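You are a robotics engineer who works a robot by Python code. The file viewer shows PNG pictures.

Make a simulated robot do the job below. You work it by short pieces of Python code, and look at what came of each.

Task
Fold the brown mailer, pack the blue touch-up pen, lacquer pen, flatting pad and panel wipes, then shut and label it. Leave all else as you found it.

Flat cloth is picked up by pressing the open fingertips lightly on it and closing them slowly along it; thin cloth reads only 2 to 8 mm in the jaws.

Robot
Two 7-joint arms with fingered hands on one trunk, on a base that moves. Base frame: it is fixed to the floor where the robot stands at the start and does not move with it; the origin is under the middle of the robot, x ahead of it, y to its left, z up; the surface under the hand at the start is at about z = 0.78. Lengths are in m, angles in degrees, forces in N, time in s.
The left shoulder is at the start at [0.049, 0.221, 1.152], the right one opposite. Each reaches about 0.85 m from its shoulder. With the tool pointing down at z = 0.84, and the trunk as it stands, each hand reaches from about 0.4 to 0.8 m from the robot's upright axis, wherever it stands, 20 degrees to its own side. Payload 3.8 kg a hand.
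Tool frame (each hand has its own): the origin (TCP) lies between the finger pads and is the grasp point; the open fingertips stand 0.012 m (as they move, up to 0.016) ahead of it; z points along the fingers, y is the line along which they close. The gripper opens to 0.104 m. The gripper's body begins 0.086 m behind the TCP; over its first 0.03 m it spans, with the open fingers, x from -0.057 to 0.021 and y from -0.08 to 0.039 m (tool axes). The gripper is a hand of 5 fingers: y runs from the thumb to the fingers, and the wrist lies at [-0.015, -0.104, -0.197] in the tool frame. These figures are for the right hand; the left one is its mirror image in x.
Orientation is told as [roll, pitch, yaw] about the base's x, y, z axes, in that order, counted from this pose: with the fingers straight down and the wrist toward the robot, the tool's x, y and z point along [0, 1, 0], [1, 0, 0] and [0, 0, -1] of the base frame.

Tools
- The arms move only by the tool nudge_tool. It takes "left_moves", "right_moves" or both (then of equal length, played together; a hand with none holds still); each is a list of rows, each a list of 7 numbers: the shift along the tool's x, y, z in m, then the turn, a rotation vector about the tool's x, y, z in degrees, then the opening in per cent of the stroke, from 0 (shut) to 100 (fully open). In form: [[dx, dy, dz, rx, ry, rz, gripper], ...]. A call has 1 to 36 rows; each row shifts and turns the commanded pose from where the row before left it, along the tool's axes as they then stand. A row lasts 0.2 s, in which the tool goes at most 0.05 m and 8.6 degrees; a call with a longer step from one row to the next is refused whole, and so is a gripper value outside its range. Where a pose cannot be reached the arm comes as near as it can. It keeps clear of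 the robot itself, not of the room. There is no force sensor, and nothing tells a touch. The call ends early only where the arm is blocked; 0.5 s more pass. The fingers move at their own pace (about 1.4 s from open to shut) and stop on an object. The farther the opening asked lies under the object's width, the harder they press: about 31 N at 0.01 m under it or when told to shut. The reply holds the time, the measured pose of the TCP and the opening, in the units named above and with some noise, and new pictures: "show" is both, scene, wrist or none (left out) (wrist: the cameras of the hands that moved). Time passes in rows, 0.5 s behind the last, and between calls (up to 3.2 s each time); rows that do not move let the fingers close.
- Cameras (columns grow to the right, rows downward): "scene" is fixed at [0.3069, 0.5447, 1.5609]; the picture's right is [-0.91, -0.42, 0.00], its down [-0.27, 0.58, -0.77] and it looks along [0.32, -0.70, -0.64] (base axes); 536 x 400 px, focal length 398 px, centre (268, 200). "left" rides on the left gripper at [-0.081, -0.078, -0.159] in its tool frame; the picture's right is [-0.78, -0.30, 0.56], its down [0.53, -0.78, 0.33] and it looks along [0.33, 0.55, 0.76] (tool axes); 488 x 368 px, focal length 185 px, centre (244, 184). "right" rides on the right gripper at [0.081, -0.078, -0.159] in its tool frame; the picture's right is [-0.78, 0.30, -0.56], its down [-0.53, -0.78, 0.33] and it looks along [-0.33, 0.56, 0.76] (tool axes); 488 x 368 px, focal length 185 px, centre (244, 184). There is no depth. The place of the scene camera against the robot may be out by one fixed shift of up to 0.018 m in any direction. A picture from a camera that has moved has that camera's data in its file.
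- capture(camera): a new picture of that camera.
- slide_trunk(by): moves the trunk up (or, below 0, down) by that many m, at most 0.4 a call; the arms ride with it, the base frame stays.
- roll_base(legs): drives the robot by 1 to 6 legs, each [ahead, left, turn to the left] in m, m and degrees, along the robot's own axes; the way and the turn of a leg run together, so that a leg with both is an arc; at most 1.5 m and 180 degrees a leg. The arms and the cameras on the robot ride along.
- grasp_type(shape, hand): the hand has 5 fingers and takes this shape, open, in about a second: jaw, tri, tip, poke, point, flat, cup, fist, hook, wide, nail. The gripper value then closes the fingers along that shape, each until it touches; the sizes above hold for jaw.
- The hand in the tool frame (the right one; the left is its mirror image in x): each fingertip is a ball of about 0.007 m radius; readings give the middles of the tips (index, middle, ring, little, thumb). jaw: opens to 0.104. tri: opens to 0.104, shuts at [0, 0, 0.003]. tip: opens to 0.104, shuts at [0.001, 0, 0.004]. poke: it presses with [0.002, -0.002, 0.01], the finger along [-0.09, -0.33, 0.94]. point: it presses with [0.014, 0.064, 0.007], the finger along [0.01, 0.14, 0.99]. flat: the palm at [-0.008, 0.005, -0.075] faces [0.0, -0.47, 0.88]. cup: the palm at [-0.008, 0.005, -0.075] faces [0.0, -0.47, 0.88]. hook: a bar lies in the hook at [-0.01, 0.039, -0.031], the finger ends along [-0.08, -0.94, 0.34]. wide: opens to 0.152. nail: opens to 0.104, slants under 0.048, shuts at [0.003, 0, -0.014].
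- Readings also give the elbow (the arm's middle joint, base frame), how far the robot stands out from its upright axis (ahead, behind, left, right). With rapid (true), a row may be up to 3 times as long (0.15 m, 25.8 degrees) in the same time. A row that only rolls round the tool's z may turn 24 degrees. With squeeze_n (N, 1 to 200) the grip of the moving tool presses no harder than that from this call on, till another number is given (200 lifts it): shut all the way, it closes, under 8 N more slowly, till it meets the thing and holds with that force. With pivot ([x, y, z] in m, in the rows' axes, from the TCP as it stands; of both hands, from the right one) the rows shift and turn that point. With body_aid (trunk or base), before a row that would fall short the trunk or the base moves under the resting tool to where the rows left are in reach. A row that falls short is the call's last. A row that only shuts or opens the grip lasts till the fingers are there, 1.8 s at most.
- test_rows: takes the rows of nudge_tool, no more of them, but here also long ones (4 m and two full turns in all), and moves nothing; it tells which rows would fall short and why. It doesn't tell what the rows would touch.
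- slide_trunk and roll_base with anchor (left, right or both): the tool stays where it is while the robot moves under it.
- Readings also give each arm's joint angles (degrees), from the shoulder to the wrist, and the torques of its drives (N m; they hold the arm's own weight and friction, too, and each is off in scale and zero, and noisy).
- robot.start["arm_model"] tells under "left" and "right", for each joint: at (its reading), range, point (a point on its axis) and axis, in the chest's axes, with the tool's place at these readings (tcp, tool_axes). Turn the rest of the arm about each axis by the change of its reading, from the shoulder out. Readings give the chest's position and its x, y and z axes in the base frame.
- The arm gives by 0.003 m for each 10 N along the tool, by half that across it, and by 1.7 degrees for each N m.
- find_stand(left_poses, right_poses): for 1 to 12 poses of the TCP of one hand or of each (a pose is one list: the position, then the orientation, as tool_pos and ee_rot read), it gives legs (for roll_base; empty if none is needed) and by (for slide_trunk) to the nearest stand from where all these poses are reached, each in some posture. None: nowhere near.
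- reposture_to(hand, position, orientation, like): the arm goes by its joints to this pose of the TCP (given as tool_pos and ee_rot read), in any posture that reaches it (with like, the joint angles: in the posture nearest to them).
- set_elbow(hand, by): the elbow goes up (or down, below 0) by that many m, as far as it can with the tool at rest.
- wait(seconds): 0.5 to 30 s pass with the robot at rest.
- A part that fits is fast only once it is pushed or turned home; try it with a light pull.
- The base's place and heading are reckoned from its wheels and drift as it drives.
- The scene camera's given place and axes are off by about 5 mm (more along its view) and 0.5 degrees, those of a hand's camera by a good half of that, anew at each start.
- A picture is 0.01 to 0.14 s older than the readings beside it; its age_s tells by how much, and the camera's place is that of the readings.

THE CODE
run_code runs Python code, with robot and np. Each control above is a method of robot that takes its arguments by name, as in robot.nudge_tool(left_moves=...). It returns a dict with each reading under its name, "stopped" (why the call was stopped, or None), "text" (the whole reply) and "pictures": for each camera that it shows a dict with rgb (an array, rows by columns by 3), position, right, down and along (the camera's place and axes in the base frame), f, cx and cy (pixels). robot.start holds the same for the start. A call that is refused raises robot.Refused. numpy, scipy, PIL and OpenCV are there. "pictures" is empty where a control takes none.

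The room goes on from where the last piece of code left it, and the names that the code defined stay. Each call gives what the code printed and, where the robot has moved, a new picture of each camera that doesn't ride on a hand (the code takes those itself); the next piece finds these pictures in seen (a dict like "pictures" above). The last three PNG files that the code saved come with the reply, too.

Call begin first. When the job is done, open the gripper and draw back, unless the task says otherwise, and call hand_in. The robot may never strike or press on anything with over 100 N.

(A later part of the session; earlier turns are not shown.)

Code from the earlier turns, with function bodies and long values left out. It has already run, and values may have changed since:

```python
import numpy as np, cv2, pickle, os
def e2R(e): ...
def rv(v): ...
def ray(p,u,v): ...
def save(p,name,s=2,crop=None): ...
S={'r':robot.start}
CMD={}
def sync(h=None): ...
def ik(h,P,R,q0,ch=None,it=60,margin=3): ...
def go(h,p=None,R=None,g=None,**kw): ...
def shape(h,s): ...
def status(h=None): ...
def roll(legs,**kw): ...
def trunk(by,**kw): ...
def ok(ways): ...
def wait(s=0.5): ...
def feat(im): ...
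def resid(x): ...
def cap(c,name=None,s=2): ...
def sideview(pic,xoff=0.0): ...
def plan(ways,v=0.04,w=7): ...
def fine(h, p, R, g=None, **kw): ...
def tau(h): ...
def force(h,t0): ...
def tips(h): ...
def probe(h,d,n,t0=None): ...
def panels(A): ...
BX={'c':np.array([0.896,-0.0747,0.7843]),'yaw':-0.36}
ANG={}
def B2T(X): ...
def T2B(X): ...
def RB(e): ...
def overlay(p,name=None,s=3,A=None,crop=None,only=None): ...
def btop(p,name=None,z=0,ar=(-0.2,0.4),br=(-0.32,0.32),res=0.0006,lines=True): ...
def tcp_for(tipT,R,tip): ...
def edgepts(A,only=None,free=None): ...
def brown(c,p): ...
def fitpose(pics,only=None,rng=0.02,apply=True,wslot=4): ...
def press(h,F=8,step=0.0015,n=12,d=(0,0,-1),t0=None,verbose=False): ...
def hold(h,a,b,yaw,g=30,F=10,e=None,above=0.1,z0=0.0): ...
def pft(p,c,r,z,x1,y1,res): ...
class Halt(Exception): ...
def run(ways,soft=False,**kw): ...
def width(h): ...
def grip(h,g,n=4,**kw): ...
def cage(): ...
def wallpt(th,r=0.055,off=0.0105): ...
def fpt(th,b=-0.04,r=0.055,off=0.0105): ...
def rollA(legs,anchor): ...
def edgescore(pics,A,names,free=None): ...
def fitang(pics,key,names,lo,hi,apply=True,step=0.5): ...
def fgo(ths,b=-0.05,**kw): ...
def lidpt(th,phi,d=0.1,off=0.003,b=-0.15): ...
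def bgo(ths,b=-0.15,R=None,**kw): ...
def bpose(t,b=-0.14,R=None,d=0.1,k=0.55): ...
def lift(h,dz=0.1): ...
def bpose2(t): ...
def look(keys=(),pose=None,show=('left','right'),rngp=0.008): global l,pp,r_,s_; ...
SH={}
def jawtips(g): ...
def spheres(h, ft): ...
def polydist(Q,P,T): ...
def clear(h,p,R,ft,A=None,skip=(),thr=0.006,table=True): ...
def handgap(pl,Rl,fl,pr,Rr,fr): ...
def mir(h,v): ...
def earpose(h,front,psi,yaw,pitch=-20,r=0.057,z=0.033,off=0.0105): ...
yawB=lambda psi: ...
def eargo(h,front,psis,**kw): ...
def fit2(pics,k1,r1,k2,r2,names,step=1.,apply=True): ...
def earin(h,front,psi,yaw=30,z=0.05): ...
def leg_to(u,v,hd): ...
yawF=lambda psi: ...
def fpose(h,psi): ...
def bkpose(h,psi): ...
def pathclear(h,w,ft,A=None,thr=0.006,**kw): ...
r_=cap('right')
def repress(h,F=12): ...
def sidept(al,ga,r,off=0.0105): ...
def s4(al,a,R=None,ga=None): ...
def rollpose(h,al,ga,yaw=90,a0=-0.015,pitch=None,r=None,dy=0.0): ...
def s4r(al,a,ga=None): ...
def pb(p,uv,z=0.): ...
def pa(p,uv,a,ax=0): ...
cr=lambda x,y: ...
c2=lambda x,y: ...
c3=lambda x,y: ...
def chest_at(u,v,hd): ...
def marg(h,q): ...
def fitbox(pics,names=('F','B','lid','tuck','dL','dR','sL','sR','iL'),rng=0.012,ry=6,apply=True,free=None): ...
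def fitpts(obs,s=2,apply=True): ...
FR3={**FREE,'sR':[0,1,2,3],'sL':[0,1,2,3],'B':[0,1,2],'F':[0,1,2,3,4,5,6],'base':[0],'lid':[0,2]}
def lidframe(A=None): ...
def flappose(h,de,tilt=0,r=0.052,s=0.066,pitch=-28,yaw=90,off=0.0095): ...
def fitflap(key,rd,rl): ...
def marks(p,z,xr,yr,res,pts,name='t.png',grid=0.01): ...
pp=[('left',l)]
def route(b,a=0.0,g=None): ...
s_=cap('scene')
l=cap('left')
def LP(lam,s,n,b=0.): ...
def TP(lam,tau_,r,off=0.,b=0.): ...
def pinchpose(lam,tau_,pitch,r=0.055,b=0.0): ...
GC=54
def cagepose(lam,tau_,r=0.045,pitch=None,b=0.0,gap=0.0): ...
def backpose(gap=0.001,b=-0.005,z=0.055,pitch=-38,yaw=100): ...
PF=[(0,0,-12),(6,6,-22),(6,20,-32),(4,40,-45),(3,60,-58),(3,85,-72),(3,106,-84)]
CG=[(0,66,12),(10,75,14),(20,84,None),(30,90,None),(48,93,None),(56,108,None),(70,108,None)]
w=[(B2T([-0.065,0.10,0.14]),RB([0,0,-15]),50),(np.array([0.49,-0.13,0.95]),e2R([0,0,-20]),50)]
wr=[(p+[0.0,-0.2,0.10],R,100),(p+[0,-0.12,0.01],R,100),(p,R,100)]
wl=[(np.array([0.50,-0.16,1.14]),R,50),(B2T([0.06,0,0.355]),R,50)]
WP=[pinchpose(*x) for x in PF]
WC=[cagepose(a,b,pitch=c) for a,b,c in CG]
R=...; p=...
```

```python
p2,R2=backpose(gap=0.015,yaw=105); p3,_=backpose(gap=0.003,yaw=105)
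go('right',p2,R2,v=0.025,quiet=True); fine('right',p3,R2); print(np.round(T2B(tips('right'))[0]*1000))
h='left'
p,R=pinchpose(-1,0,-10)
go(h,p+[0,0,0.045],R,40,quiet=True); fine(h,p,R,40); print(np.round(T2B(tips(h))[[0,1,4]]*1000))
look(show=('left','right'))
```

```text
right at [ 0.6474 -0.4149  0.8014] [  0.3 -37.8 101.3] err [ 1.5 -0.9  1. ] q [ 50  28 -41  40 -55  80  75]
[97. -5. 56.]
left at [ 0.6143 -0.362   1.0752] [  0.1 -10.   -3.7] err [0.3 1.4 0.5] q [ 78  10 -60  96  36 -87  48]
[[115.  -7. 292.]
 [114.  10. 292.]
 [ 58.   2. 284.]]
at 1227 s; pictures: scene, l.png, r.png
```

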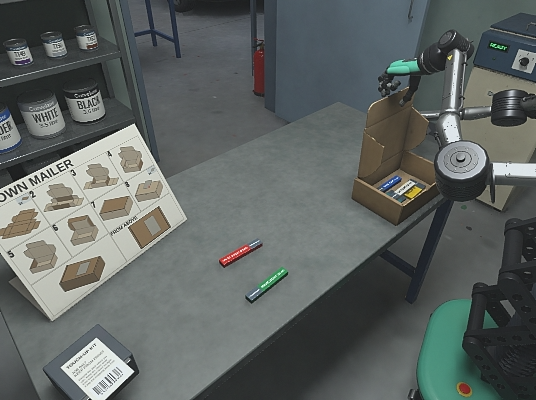

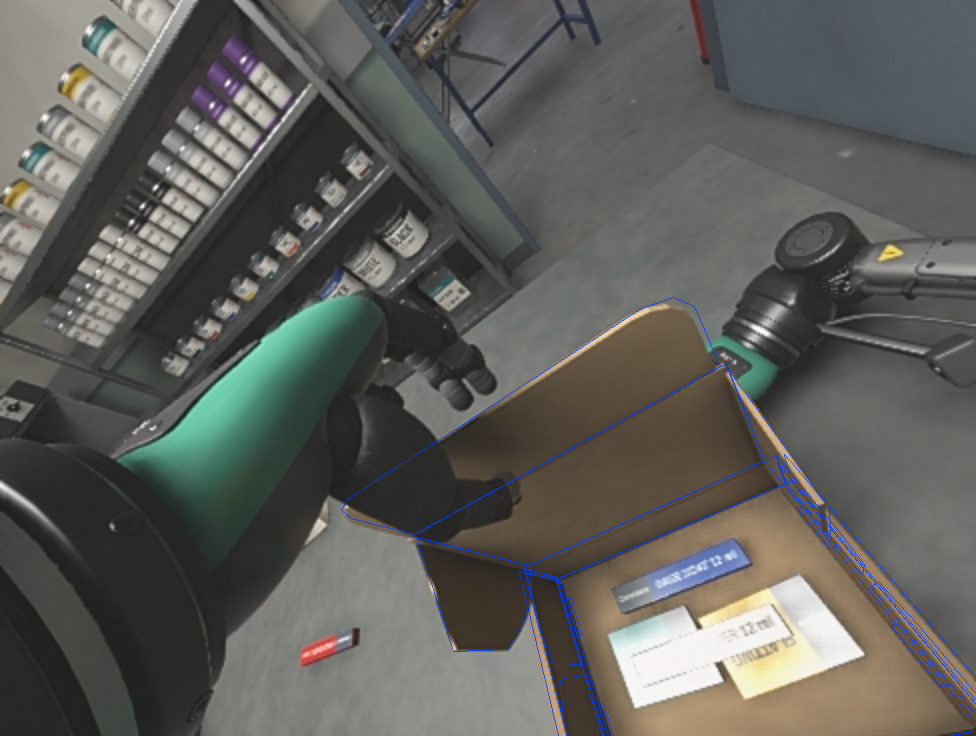

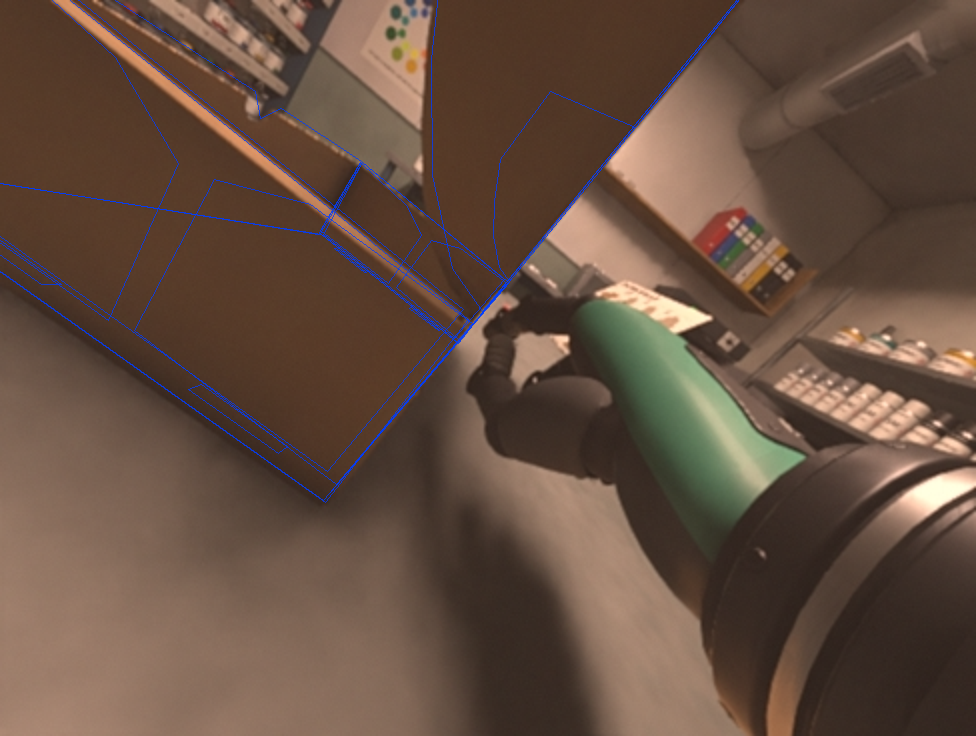

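```python
go('right',CMD['right'][0]+rv([0,0,BX['yaw']])@[-0.0045,0,0],quiet=True); print(np.round(T2B(tips('right'))[0]*1000))
grip(h,0,squeeze_n=12); print(np.round(T2B(tips(h))[[0,1,4]]*1000))
t0=tau(h)
def fitlt(rl,rt_,pics=None):
    pics=pics or pp
    best=sorted([(edgescore(pics,{**ANG,'lid':a},['lid','dL','dR'],FR3),a) for a in np.arange(rl[0],rl[1]+.1,0.5)],reverse=True)
    print('lid',[(round(float(s),2),float(a)) for s,a in best[:3]]); ANG['lid']=float(best[0][1]); fitang(pics,'tuck',['tuck'],*rt_,step=1)
run({h:[pinchpose(4,6,-22),pinchpose(4,20,-32)]},v=0.006,w=3); print(force(h,t0))
look(show=()); fitlt((-5,20),(0,40)); overlay(l,'l.png',2); overlay(r_,'r.png',2); save(s_,'s.png',6,crop=(330,30,480,240))
```

```text
[93. -4. 56.]
left width 0.0 [ -9.2   1.9   3.4   8.6   2.9   1.9  -0.2 -10.8   2.3]
[[ 88.  -8. 288.]
 [ 89.  10. 289.]
 [ 76.   1. 286.]]
left pos [ 0.5745 -0.3613  1.0714] rot [ -0.2 -31.8  -2.8] w 0.0 err [-1.4 -0.3  2.2] 0.7deg q [ 69  22 -67 120  11 -80  62]
[ 1.5043 -0.9776 -5.6664]
lid [(0.83, 10.5), (0.83, 10.0), (0.8, 11.0)]
tuck [(13.0, 0.65), (11.0, 0.62), (5.0, 0.38)]
at 1233 s; pictures: scene, l.png, r.png, s.png
```

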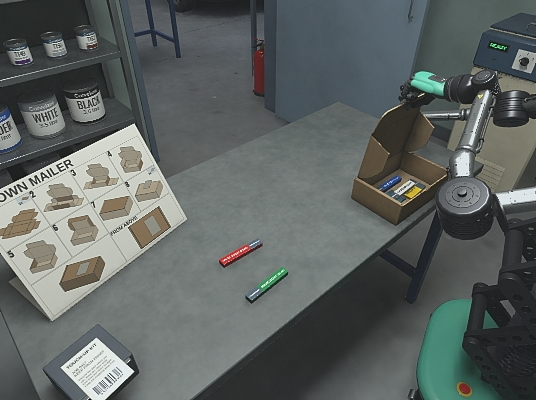

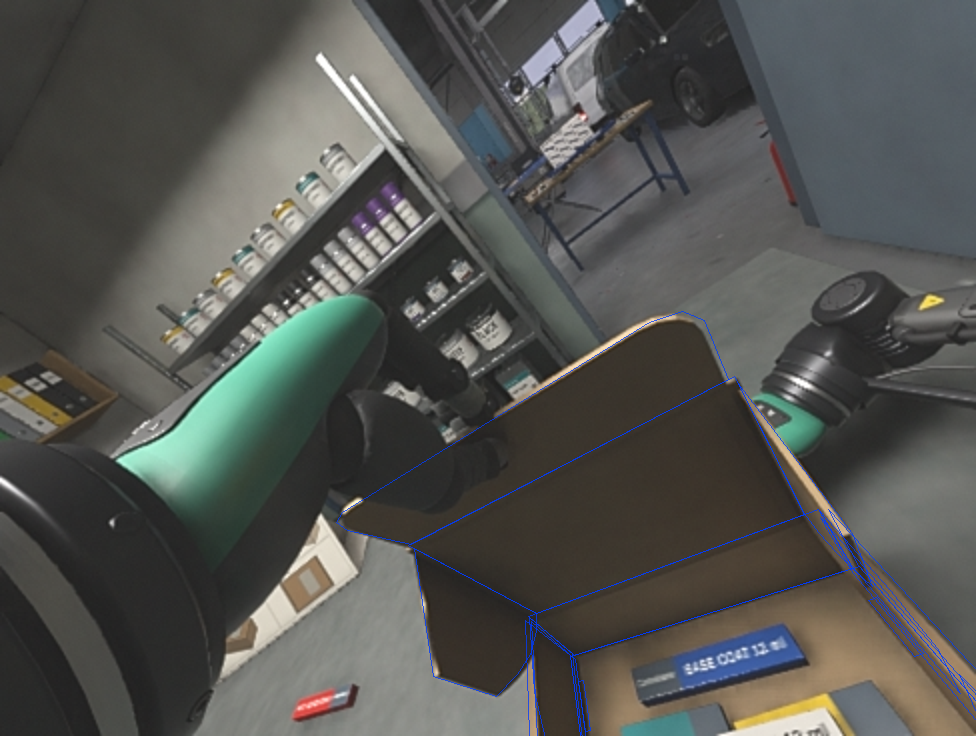

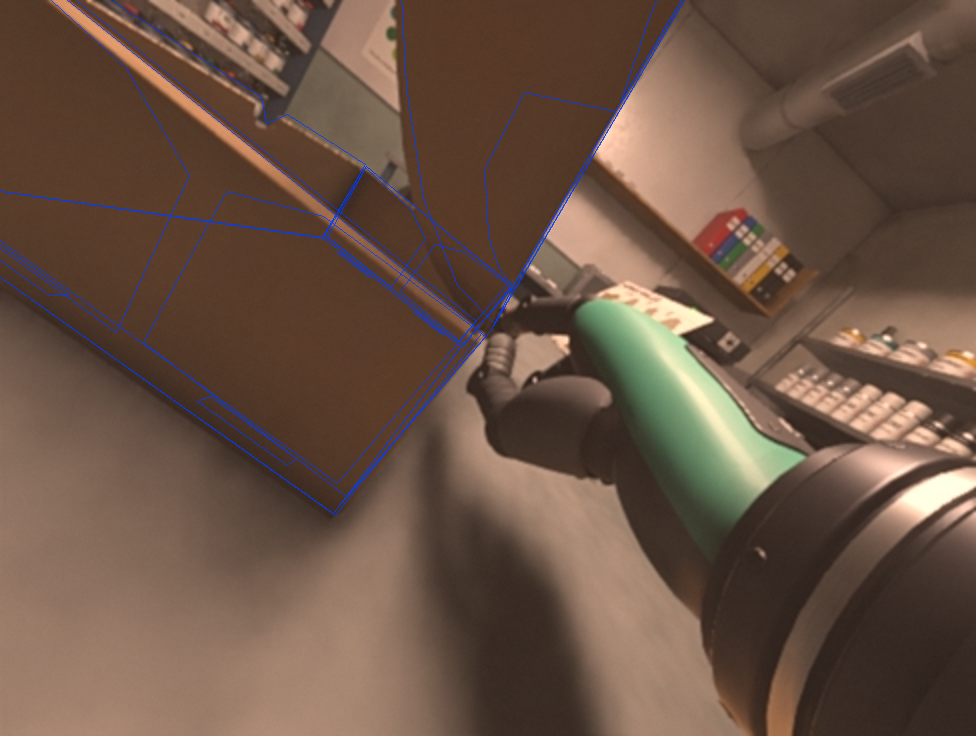

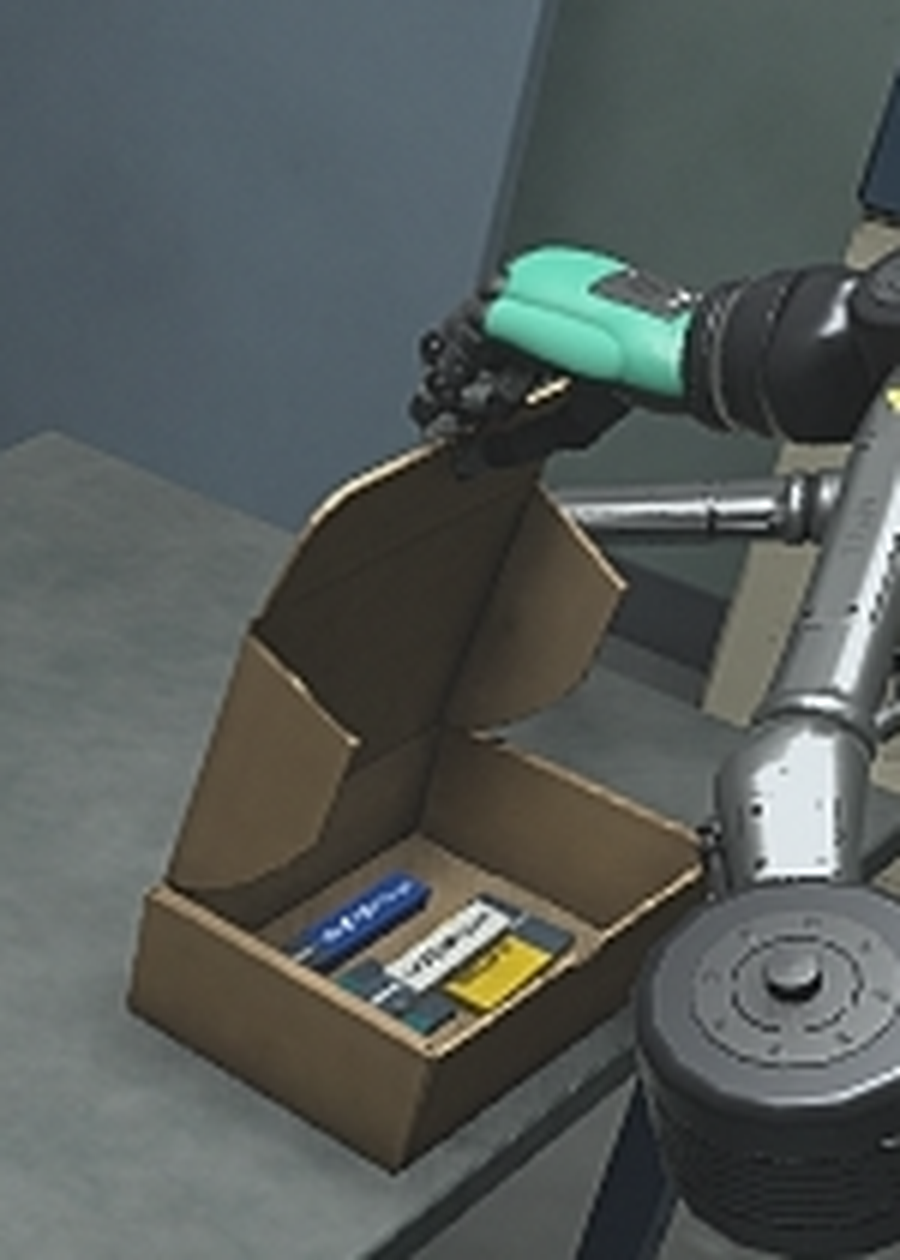

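```python
run({h:[pinchpose(3,32,-40),pinchpose(3,45,-48),pinchpose(3,60,-58)]},v=0.006,w=3); print(force(h,t0))
look(show=()); fitlt((-5,25),(25,80)); overlay(l,'l.png',2); save(s_,'s.png',6,crop=(330,30,480,240)); print(np.round(T2B(tips(h))[[0,1,4]]*1000))
```

```text
left pos [ 0.5507 -0.3594  1.0461] rot [ -0.3 -58.4  -2.6] w 0.0 err [-0.4  0.1  3. ] 0.8deg q [ 56  30 -80 126 -36 -69  81]
[-7.1498  0.5433 -7.5591]
lid [(0.67, 9.0), (0.66, 8.5), (0.63, 8.0)]
tuck [(57.0, 0.57), (54.0, 0.56), (33.0, 0.52)]
[[ 28.  -9. 262.]
 [ 26.   9. 264.]
 [ 19.   1. 252.]]
at 1235 s; pictures: scene, l.png, s.png
```

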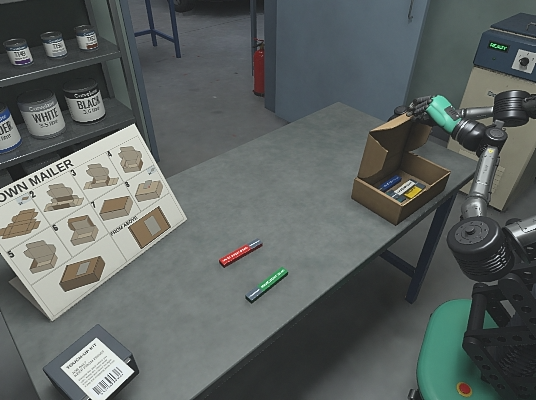

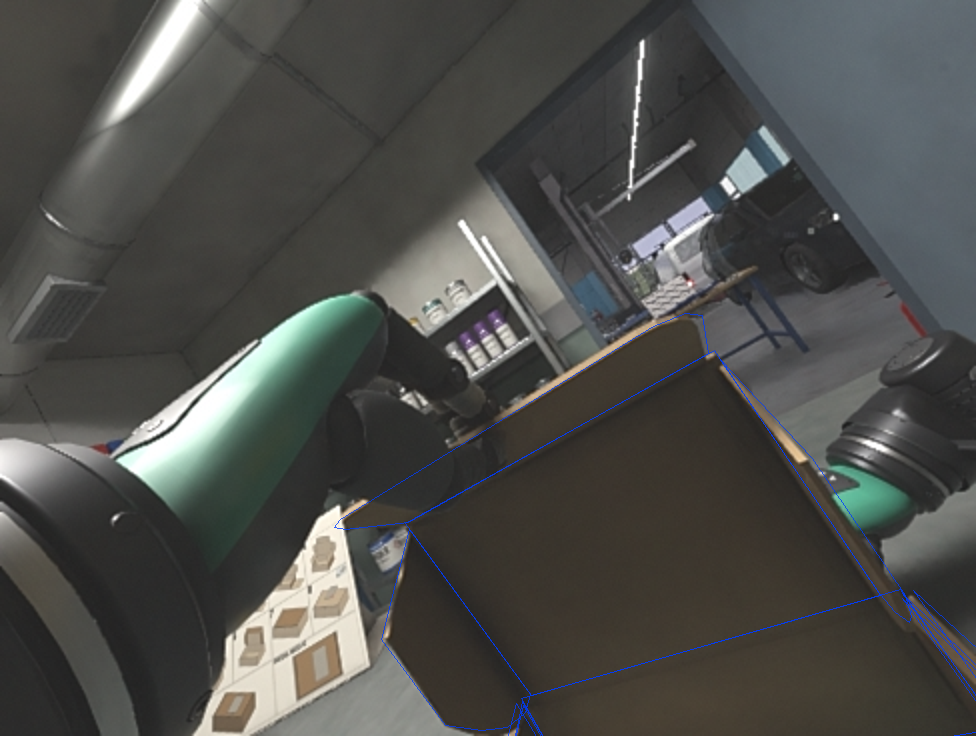

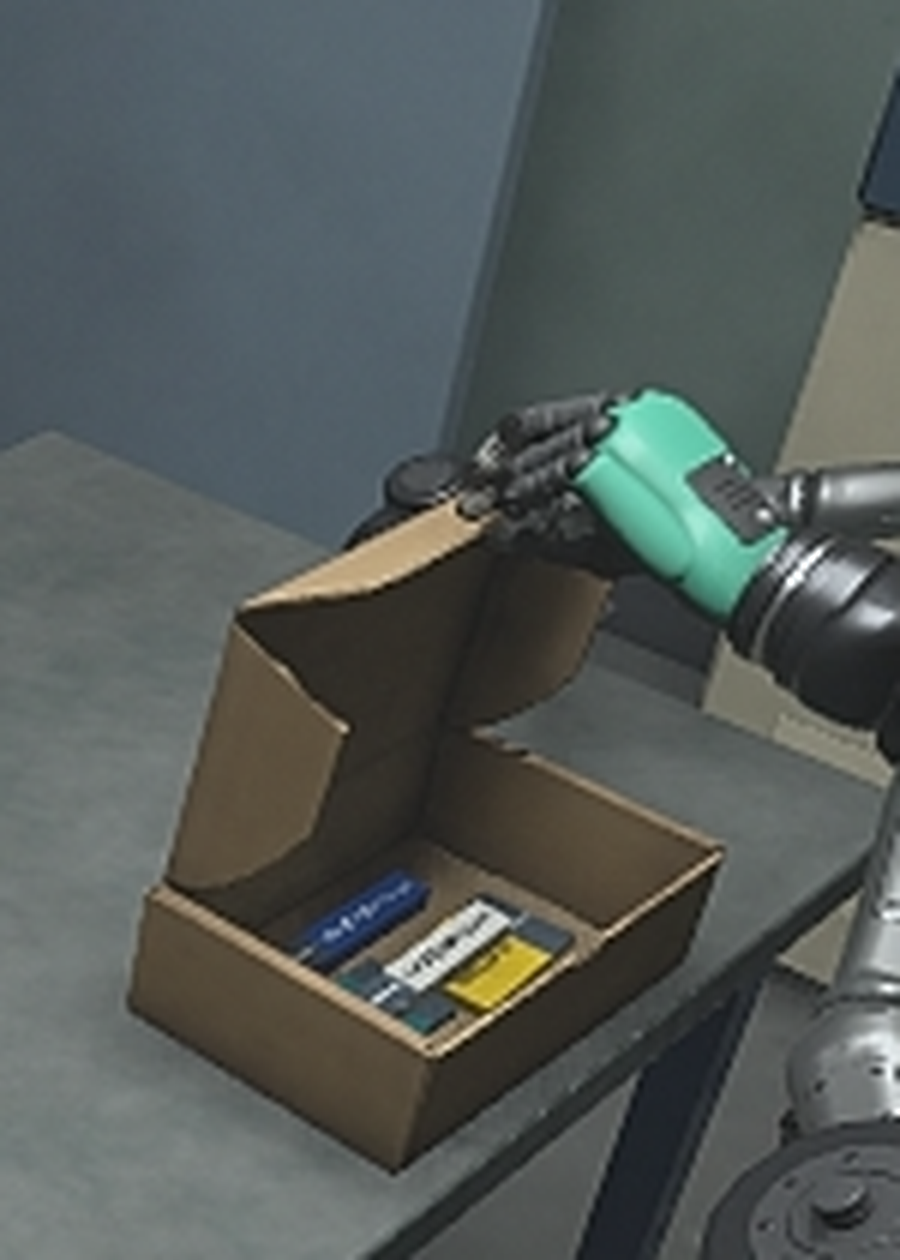

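```python
run({h:[pinchpose(3,85,-72),pinchpose(3,108,-84)]},v=0.006,w=3); wait(0.5)
look(show=()); fitlt((-5,25),(85,120)); overlay(l,'a.png',2); save(s_,'s.png',6,crop=(330,30,480,240)); print(np.round(T2B(tips(h))[[0,1,4]]*1000))
run({h:[pinchpose(3,85,-72),pinchpose(3,68,-64)]},v=0.008,w=3)
go(h,None,None,35,quiet=True); wait(0.8)
look(show=()); fitlt((-5,25),(45,90)); overlay(l,'l.png',2)
```

```text
left pos [ 0.5475 -0.361   1.0028] rot [ -3.9 -84.7   0.4] w 0.0 err [-0.8 -1.6  5.6] 0.8deg q [ 49  27 -90 106 -84 -71 113]
lid [(0.65, 1.0), (0.64, 0.5), (0.63, 1.5)]
tuck [(107.0, 0.5), (103.0, 0.42), (109.0, 0.36)]
[[ 24. -11. 221.]
 [ 23.   7. 222.]
 [ 22.  -3. 207.]]
left pos [ 0.5475 -0.3604  1.0354] rot [ -0.7 -63.9  -2.8] w 0.0 err [-0.4 -1.1 -0.4] 0.3deg q [ 52  30 -82 124 -48 -66  87]
lid [(0.64, 6.0), (0.64, 6.5), (0.64, 5.5)]
tuck [(72.0, 0.7), (69.0, 0.68), (62.0, 0.52)]
at 1242 s; pictures: scene, a.png, s.png, l.png
```

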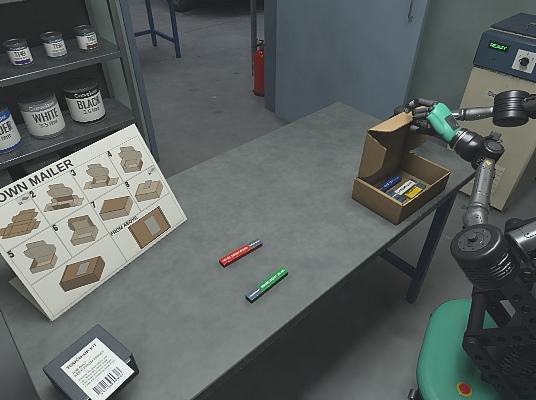

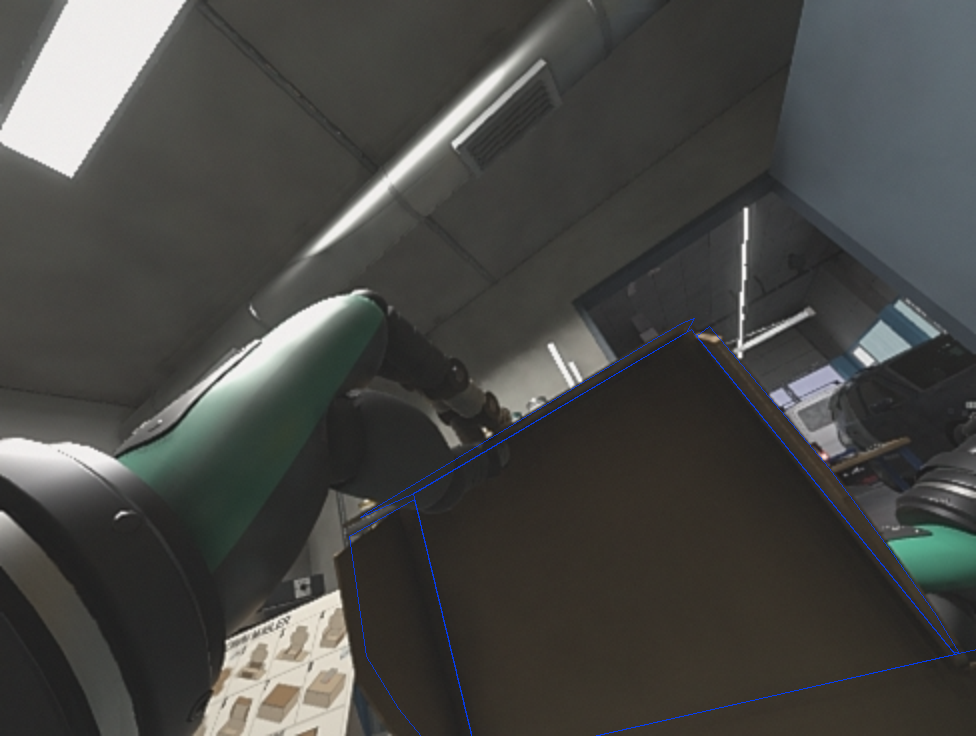

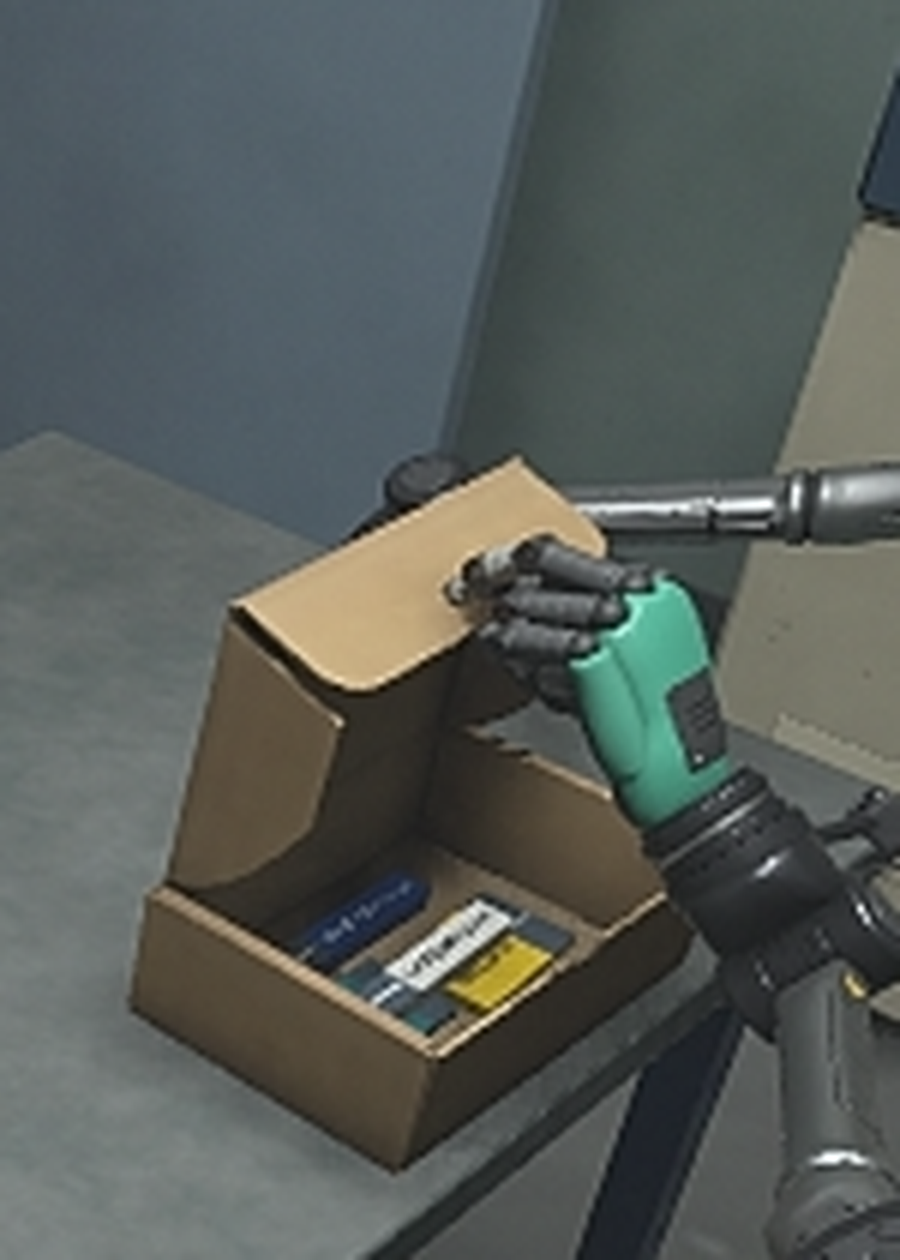

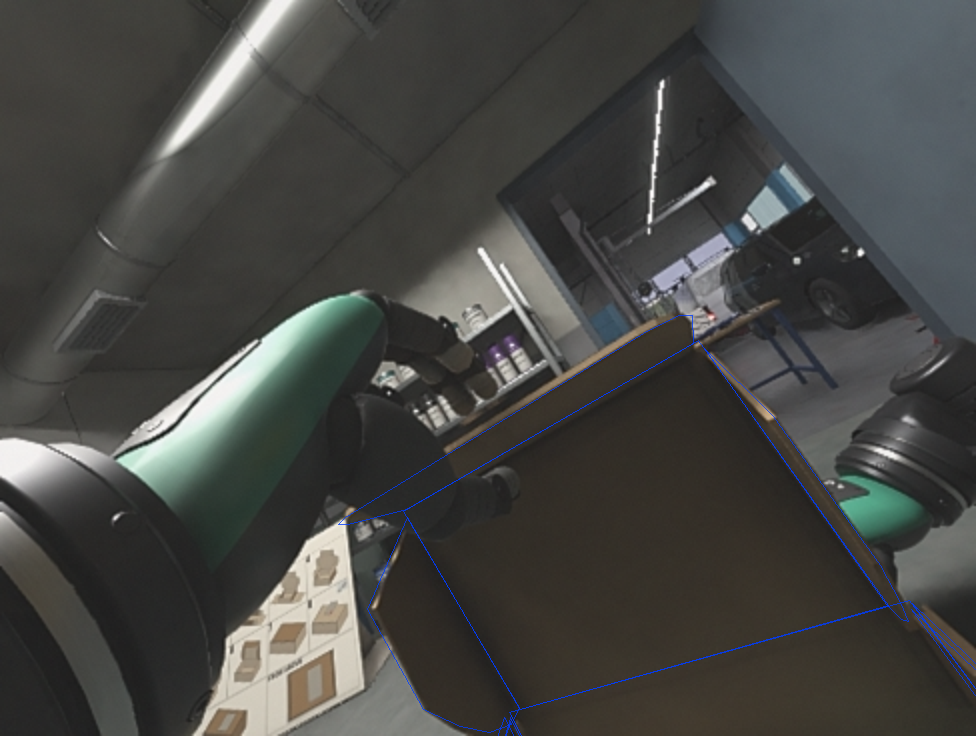

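```python
ANG.update(tuck=70,lid=6)
p,R=CMD[h]
w=[(p-R[:,2]*0.045,R,35),(B2T([-0.02,0,0.33]),RB([0,-35,0]),35),(B2T([0.06,0,0.335]),RB([0,5,0]),35)]
print(pathclear(h,w,jawtips(35),thr=0.004),ok({h:w})); run({h:w},v=0.025)
shape(h,'jaw'); wait(1); sync(h); go(h,None,None,GC,quiet=True,squeeze_n=10); wait(0.5)
print(width(h),np.round(np.array(S['r']['left_fingertips'])*1000))
look(show=())
fitbox(pp,names=('F','sR','sL'),rng=0.005,ry=1.5,free=FR3); fitlt((-2,14),(55,85))
overlay(l,'l.png',2); overlay(r_,'r.png',2); print(np.round(T2B(tips('right'))[0]*1000))
```

```text
True True
left pos [ 0.5874 -0.3633  1.1182] rot [-0.1  5.2 -3.4] w 0.0372 err [-0.9 -1.4 -1.1] 0.3deg q [ 89   5 -58  85  54 -99  45]
0.0564 [[ -6.  35.   4.]
 [ 10.  35.   4.]
 [ 27.  37.  -0.]
 [ 42.  38. -12.]
 [  1. -36.   3.]]
[(np.float64(1.04), array([ 0.4, -0. ,  0.2])), (np.float64(1.04), array([0.4, 0.1, 0.2])), (np.float64(1.04), array([ 0.3, -0. ,  0.2])), (np.float64(1.04), array([0.4, 0. , 0.2]))]
{'c': array([ 0.5288, -0.3581,  0.7843]), 'yaw': np.float64(-3.310504605074679)}
lid [(0.62, 5.0), (0.6, 4.5), (0.6, 3.5)]
tuck [(66.0, 0.86), (83.0, 0.57), (80.0, 0.57)]
[91. -6. 54.]
at 1249 s; pictures: scene, l.png, r.png
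```

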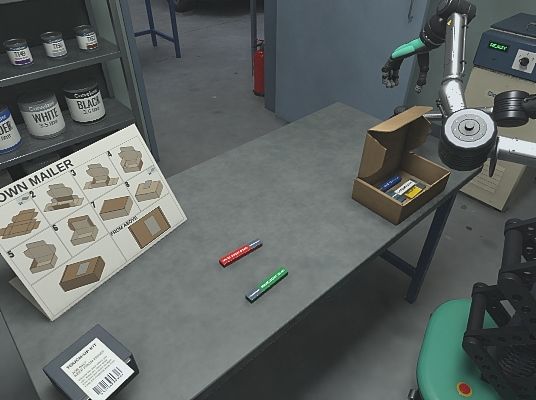

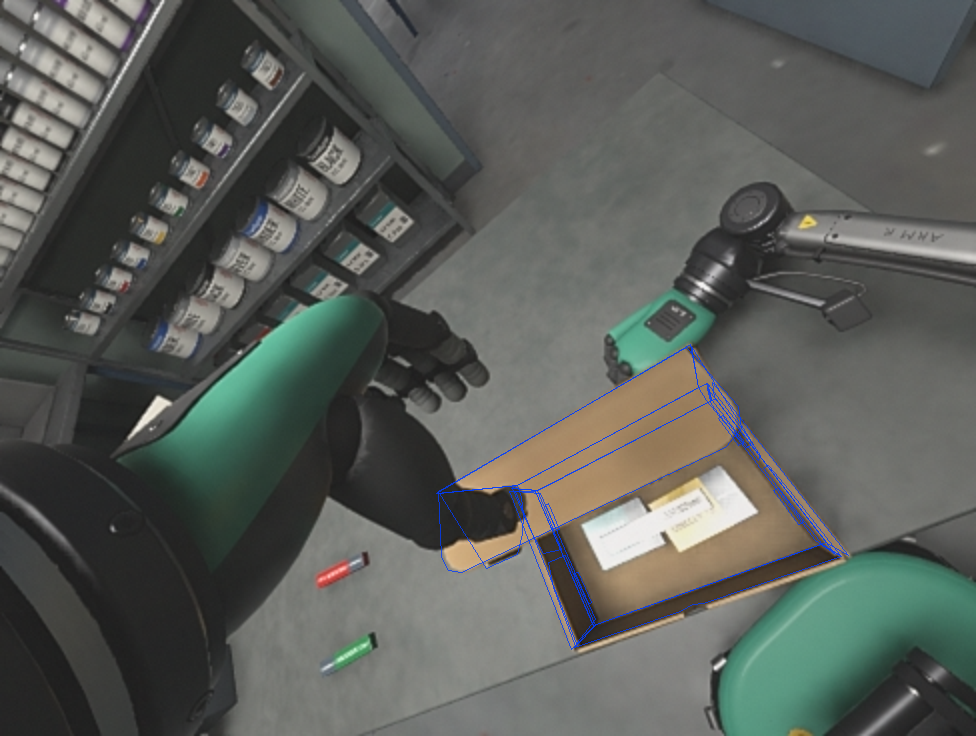

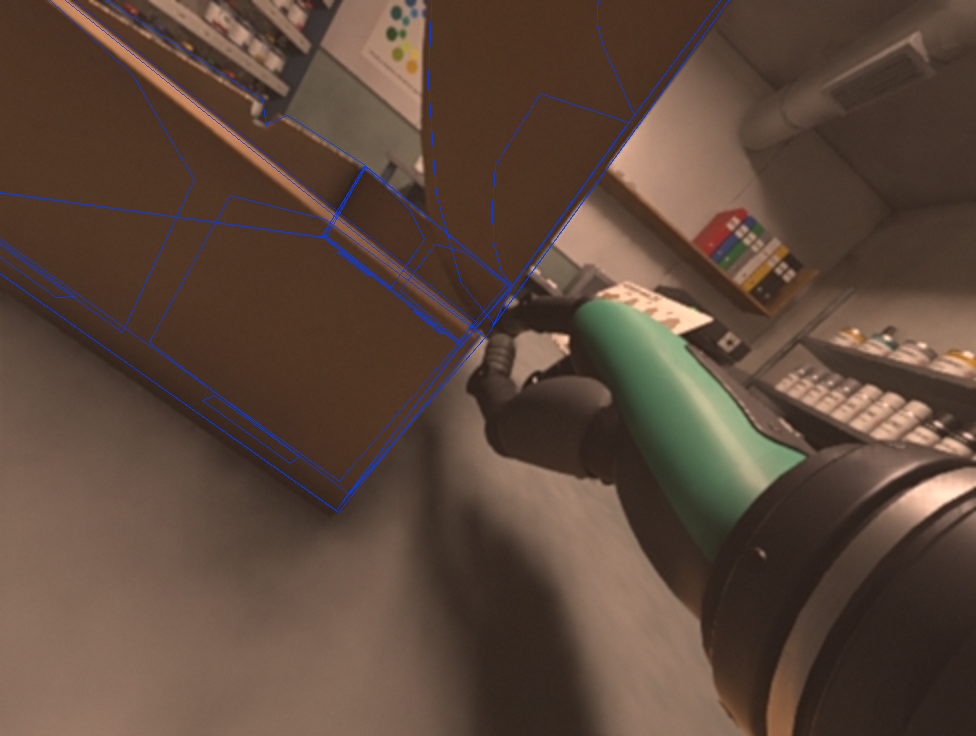

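```python
p,R=cagepose(3,66,pitch=12)
wc=[cagepose(11,75,pitch=14),cagepose(20,83,pitch=17),cagepose(30,88),cagepose(39,90),cagepose(48,92)]
if ok({h:[(p+[0,0,0.015],R,GC)]+wc}):
    fine(h,p+[0,0,0.012],R,GC); go(h,p,R,v=0.006,quiet=True)
    run({h:wc[:3]},v=0.008,w=3); print(width(h))
    look(show=()); fitlt((15,45),(70,105)); save(s_,'a.png',6,crop=(330,60,480,240))
    run({h:wc[3:]},v=0.008,w=3); print(width(h))
look(show=()); fitlt((35,62),(75,110)); overlay(l,'l.png',2); save(s_,'s.png',6,crop=(330,60,480,240)); print(np.round(T2B(tips(h))[[0,1,4]]*1000))
```

```text
left at [ 0.5994 -0.3623  1.0485] [ 0.3 12.1 -3.1] err [ 0.4 -0.1  0.2] q [ 87   4 -65  78  56 -94  43]
left pos [ 0.5237 -0.3568  0.9784] rot [-0.4 10.8 -3.4] w 0.0584 err [ 0.1  1.  -0. ] 0.4deg q [ 76  17 -69 103  52 -94  55]
0.0584
lid [(0.51, 15.0), (0.51, 15.5), (0.5, 28.5)]
tuck [(103.0, 0.41), (94.0, 0.4), (88.0, 0.38)]
left pos [ 0.4911 -0.3535  0.9439] rot [-0.1 -7.8 -3.7] w 0.0564 err [-1.8  2.6  0.5] 0.5deg q [ 68  28 -77 124  28 -85  66]
0.0564
lid [(0.6, 35.5), (0.6, 35.0), (0.59, 36.0)]
tuck [(90.0, 0.47), (87.0, 0.45), (105.0, 0.42)]
[[ -3.  -4. 160.]
 [ -3.  13. 160.]
 [-73.   2. 152.]]
at 1258 s; pictures: scene, a.png, l.png, s.png
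```

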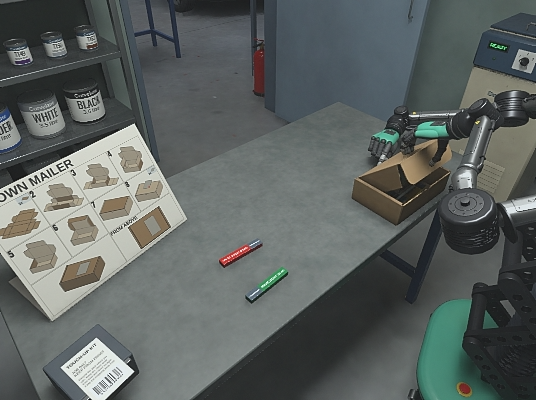

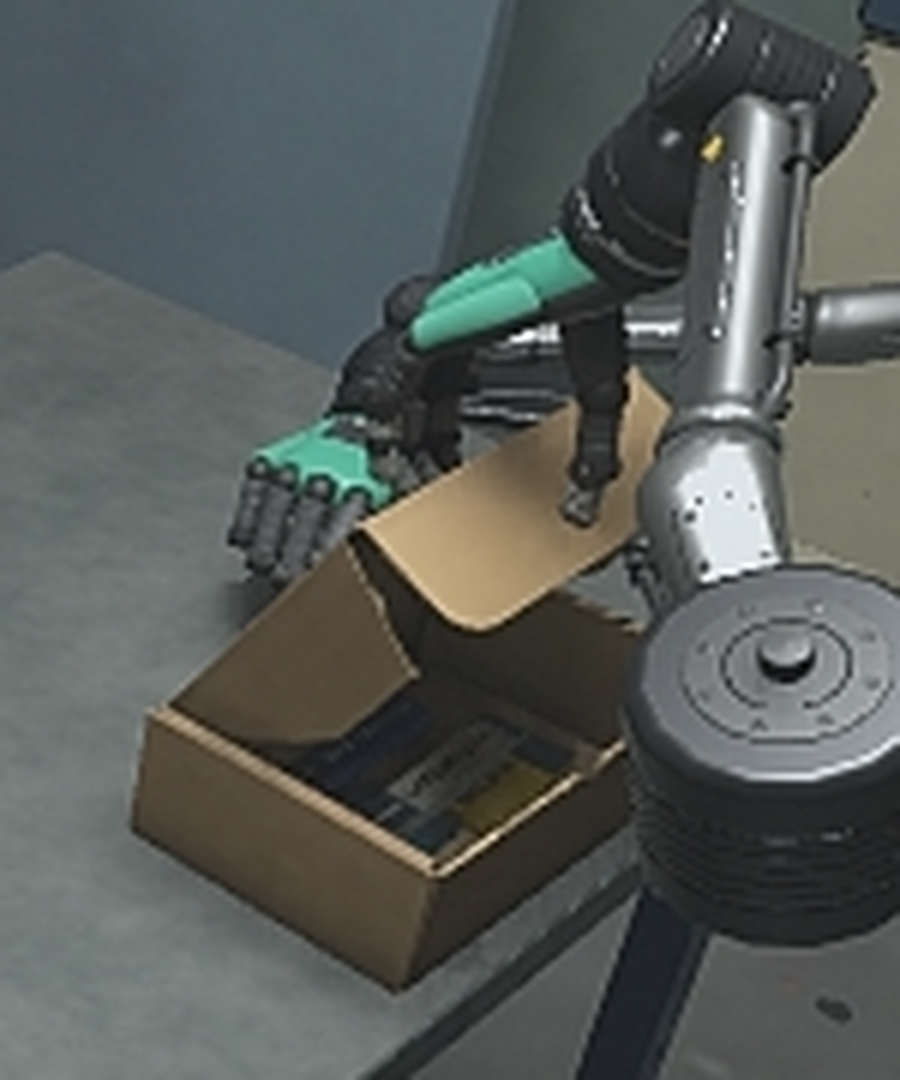

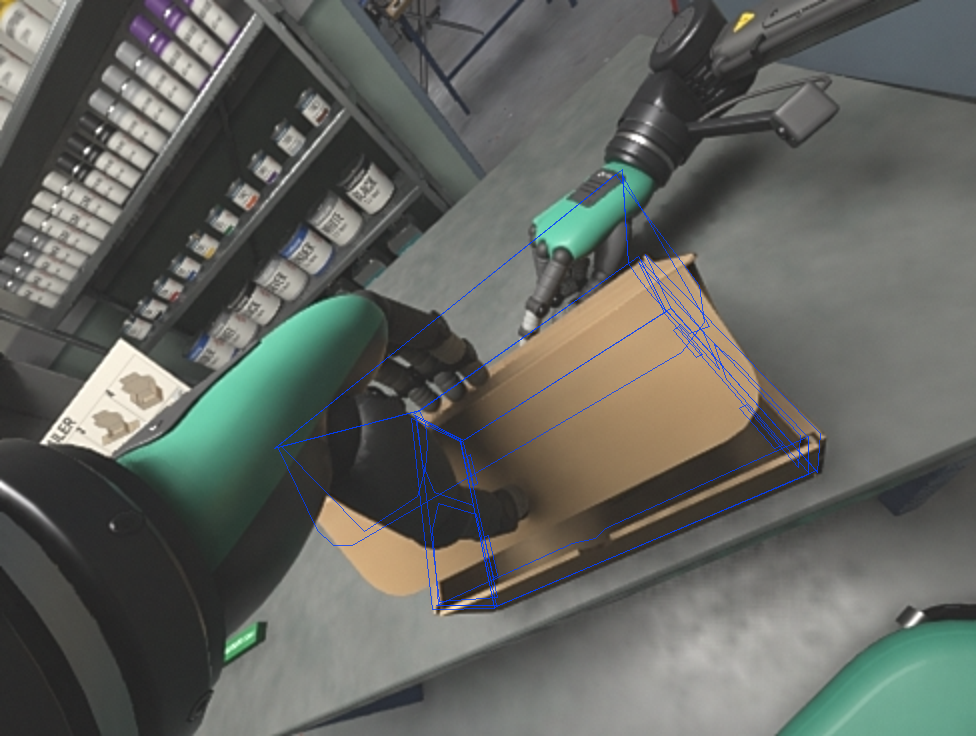

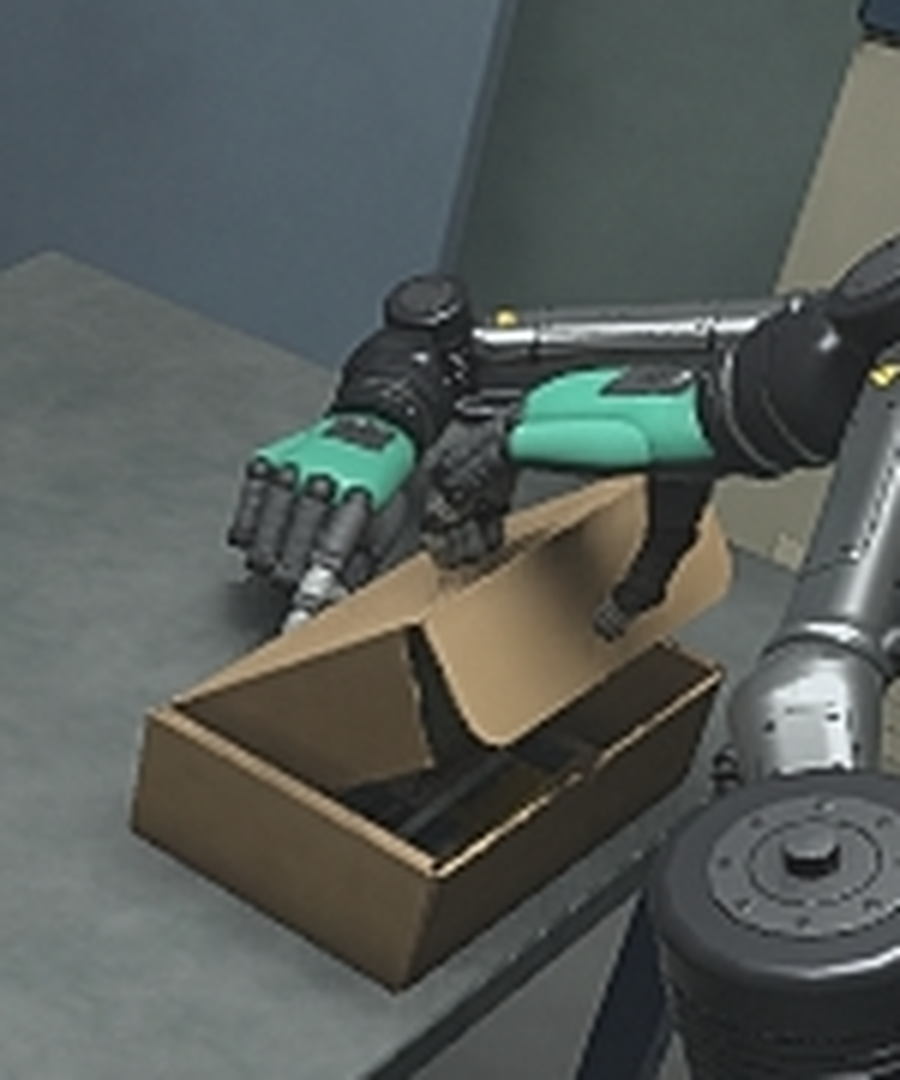

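```python
def lt_from(p,crease_uv,tip_uv,bc=-0.113):
    X=pa(p,np.array(crease_uv)/2,bc,1)/1000; O=LP(0,0,0); lam=np.degrees(np.arctan2(O[0]-X[0],X[2]-O[2]))
    C=T2B(p['position']); d=ray(p,tip_uv[0]/2,tip_uv[1]/2)@rv([0,0,BX['yaw']]); ts=np.arange(50,125,0.25)
    P=np.array([TP(lam,t,0.07,0.0015) for t in ts])-C; e=np.abs(P[:,0]*d[2]-P[:,2]*d[0]); t=ts[e.argmin()]
    print('crease',np.round(X*1000),'len',round(np.hypot(O[0]-X[0],X[2]-O[2]),4),'lid',round(lam,1),'tuck',t,'tip',np.round(TP(lam,t,0.07,0.0015)*1000))
lt_from(l,(694,257),(600,497))
run({h:[cagepose(52,101),cagepose(56,109)]},v=0.005,w=2); print(width(h))
look(show=()); ANG.update(lid=58,tuck=108); overlay(l,'l.png',2,only=['F','tuck','sR']); save(s_,'s.png',6,crop=(330,60,480,240)); overlay(r_,'r.png',2,only=['sR','lid','dR']); print(np.round(T2B(tips(h))[[0,1,4]]*1000))
```

```text
crease [ -42. -113.  187.] len 0.1683 lid 48.0 tuck 91.75 tip [-81.   0. 128.]
left pos [ 0.491  -0.3543  0.919 ] rot [  0.1 -15.8  -3.7] w 0.0575 err [-2.5  1.8  0.5] 0.5deg q [ 64  30 -83 126  13 -80  72]
0.0575
[[ -3.  -5. 140.]
 [ -3.  12. 140.]
 [-72.   1. 122.]]
at 1260 s; pictures: scene, l.png, s.png, r.png
```

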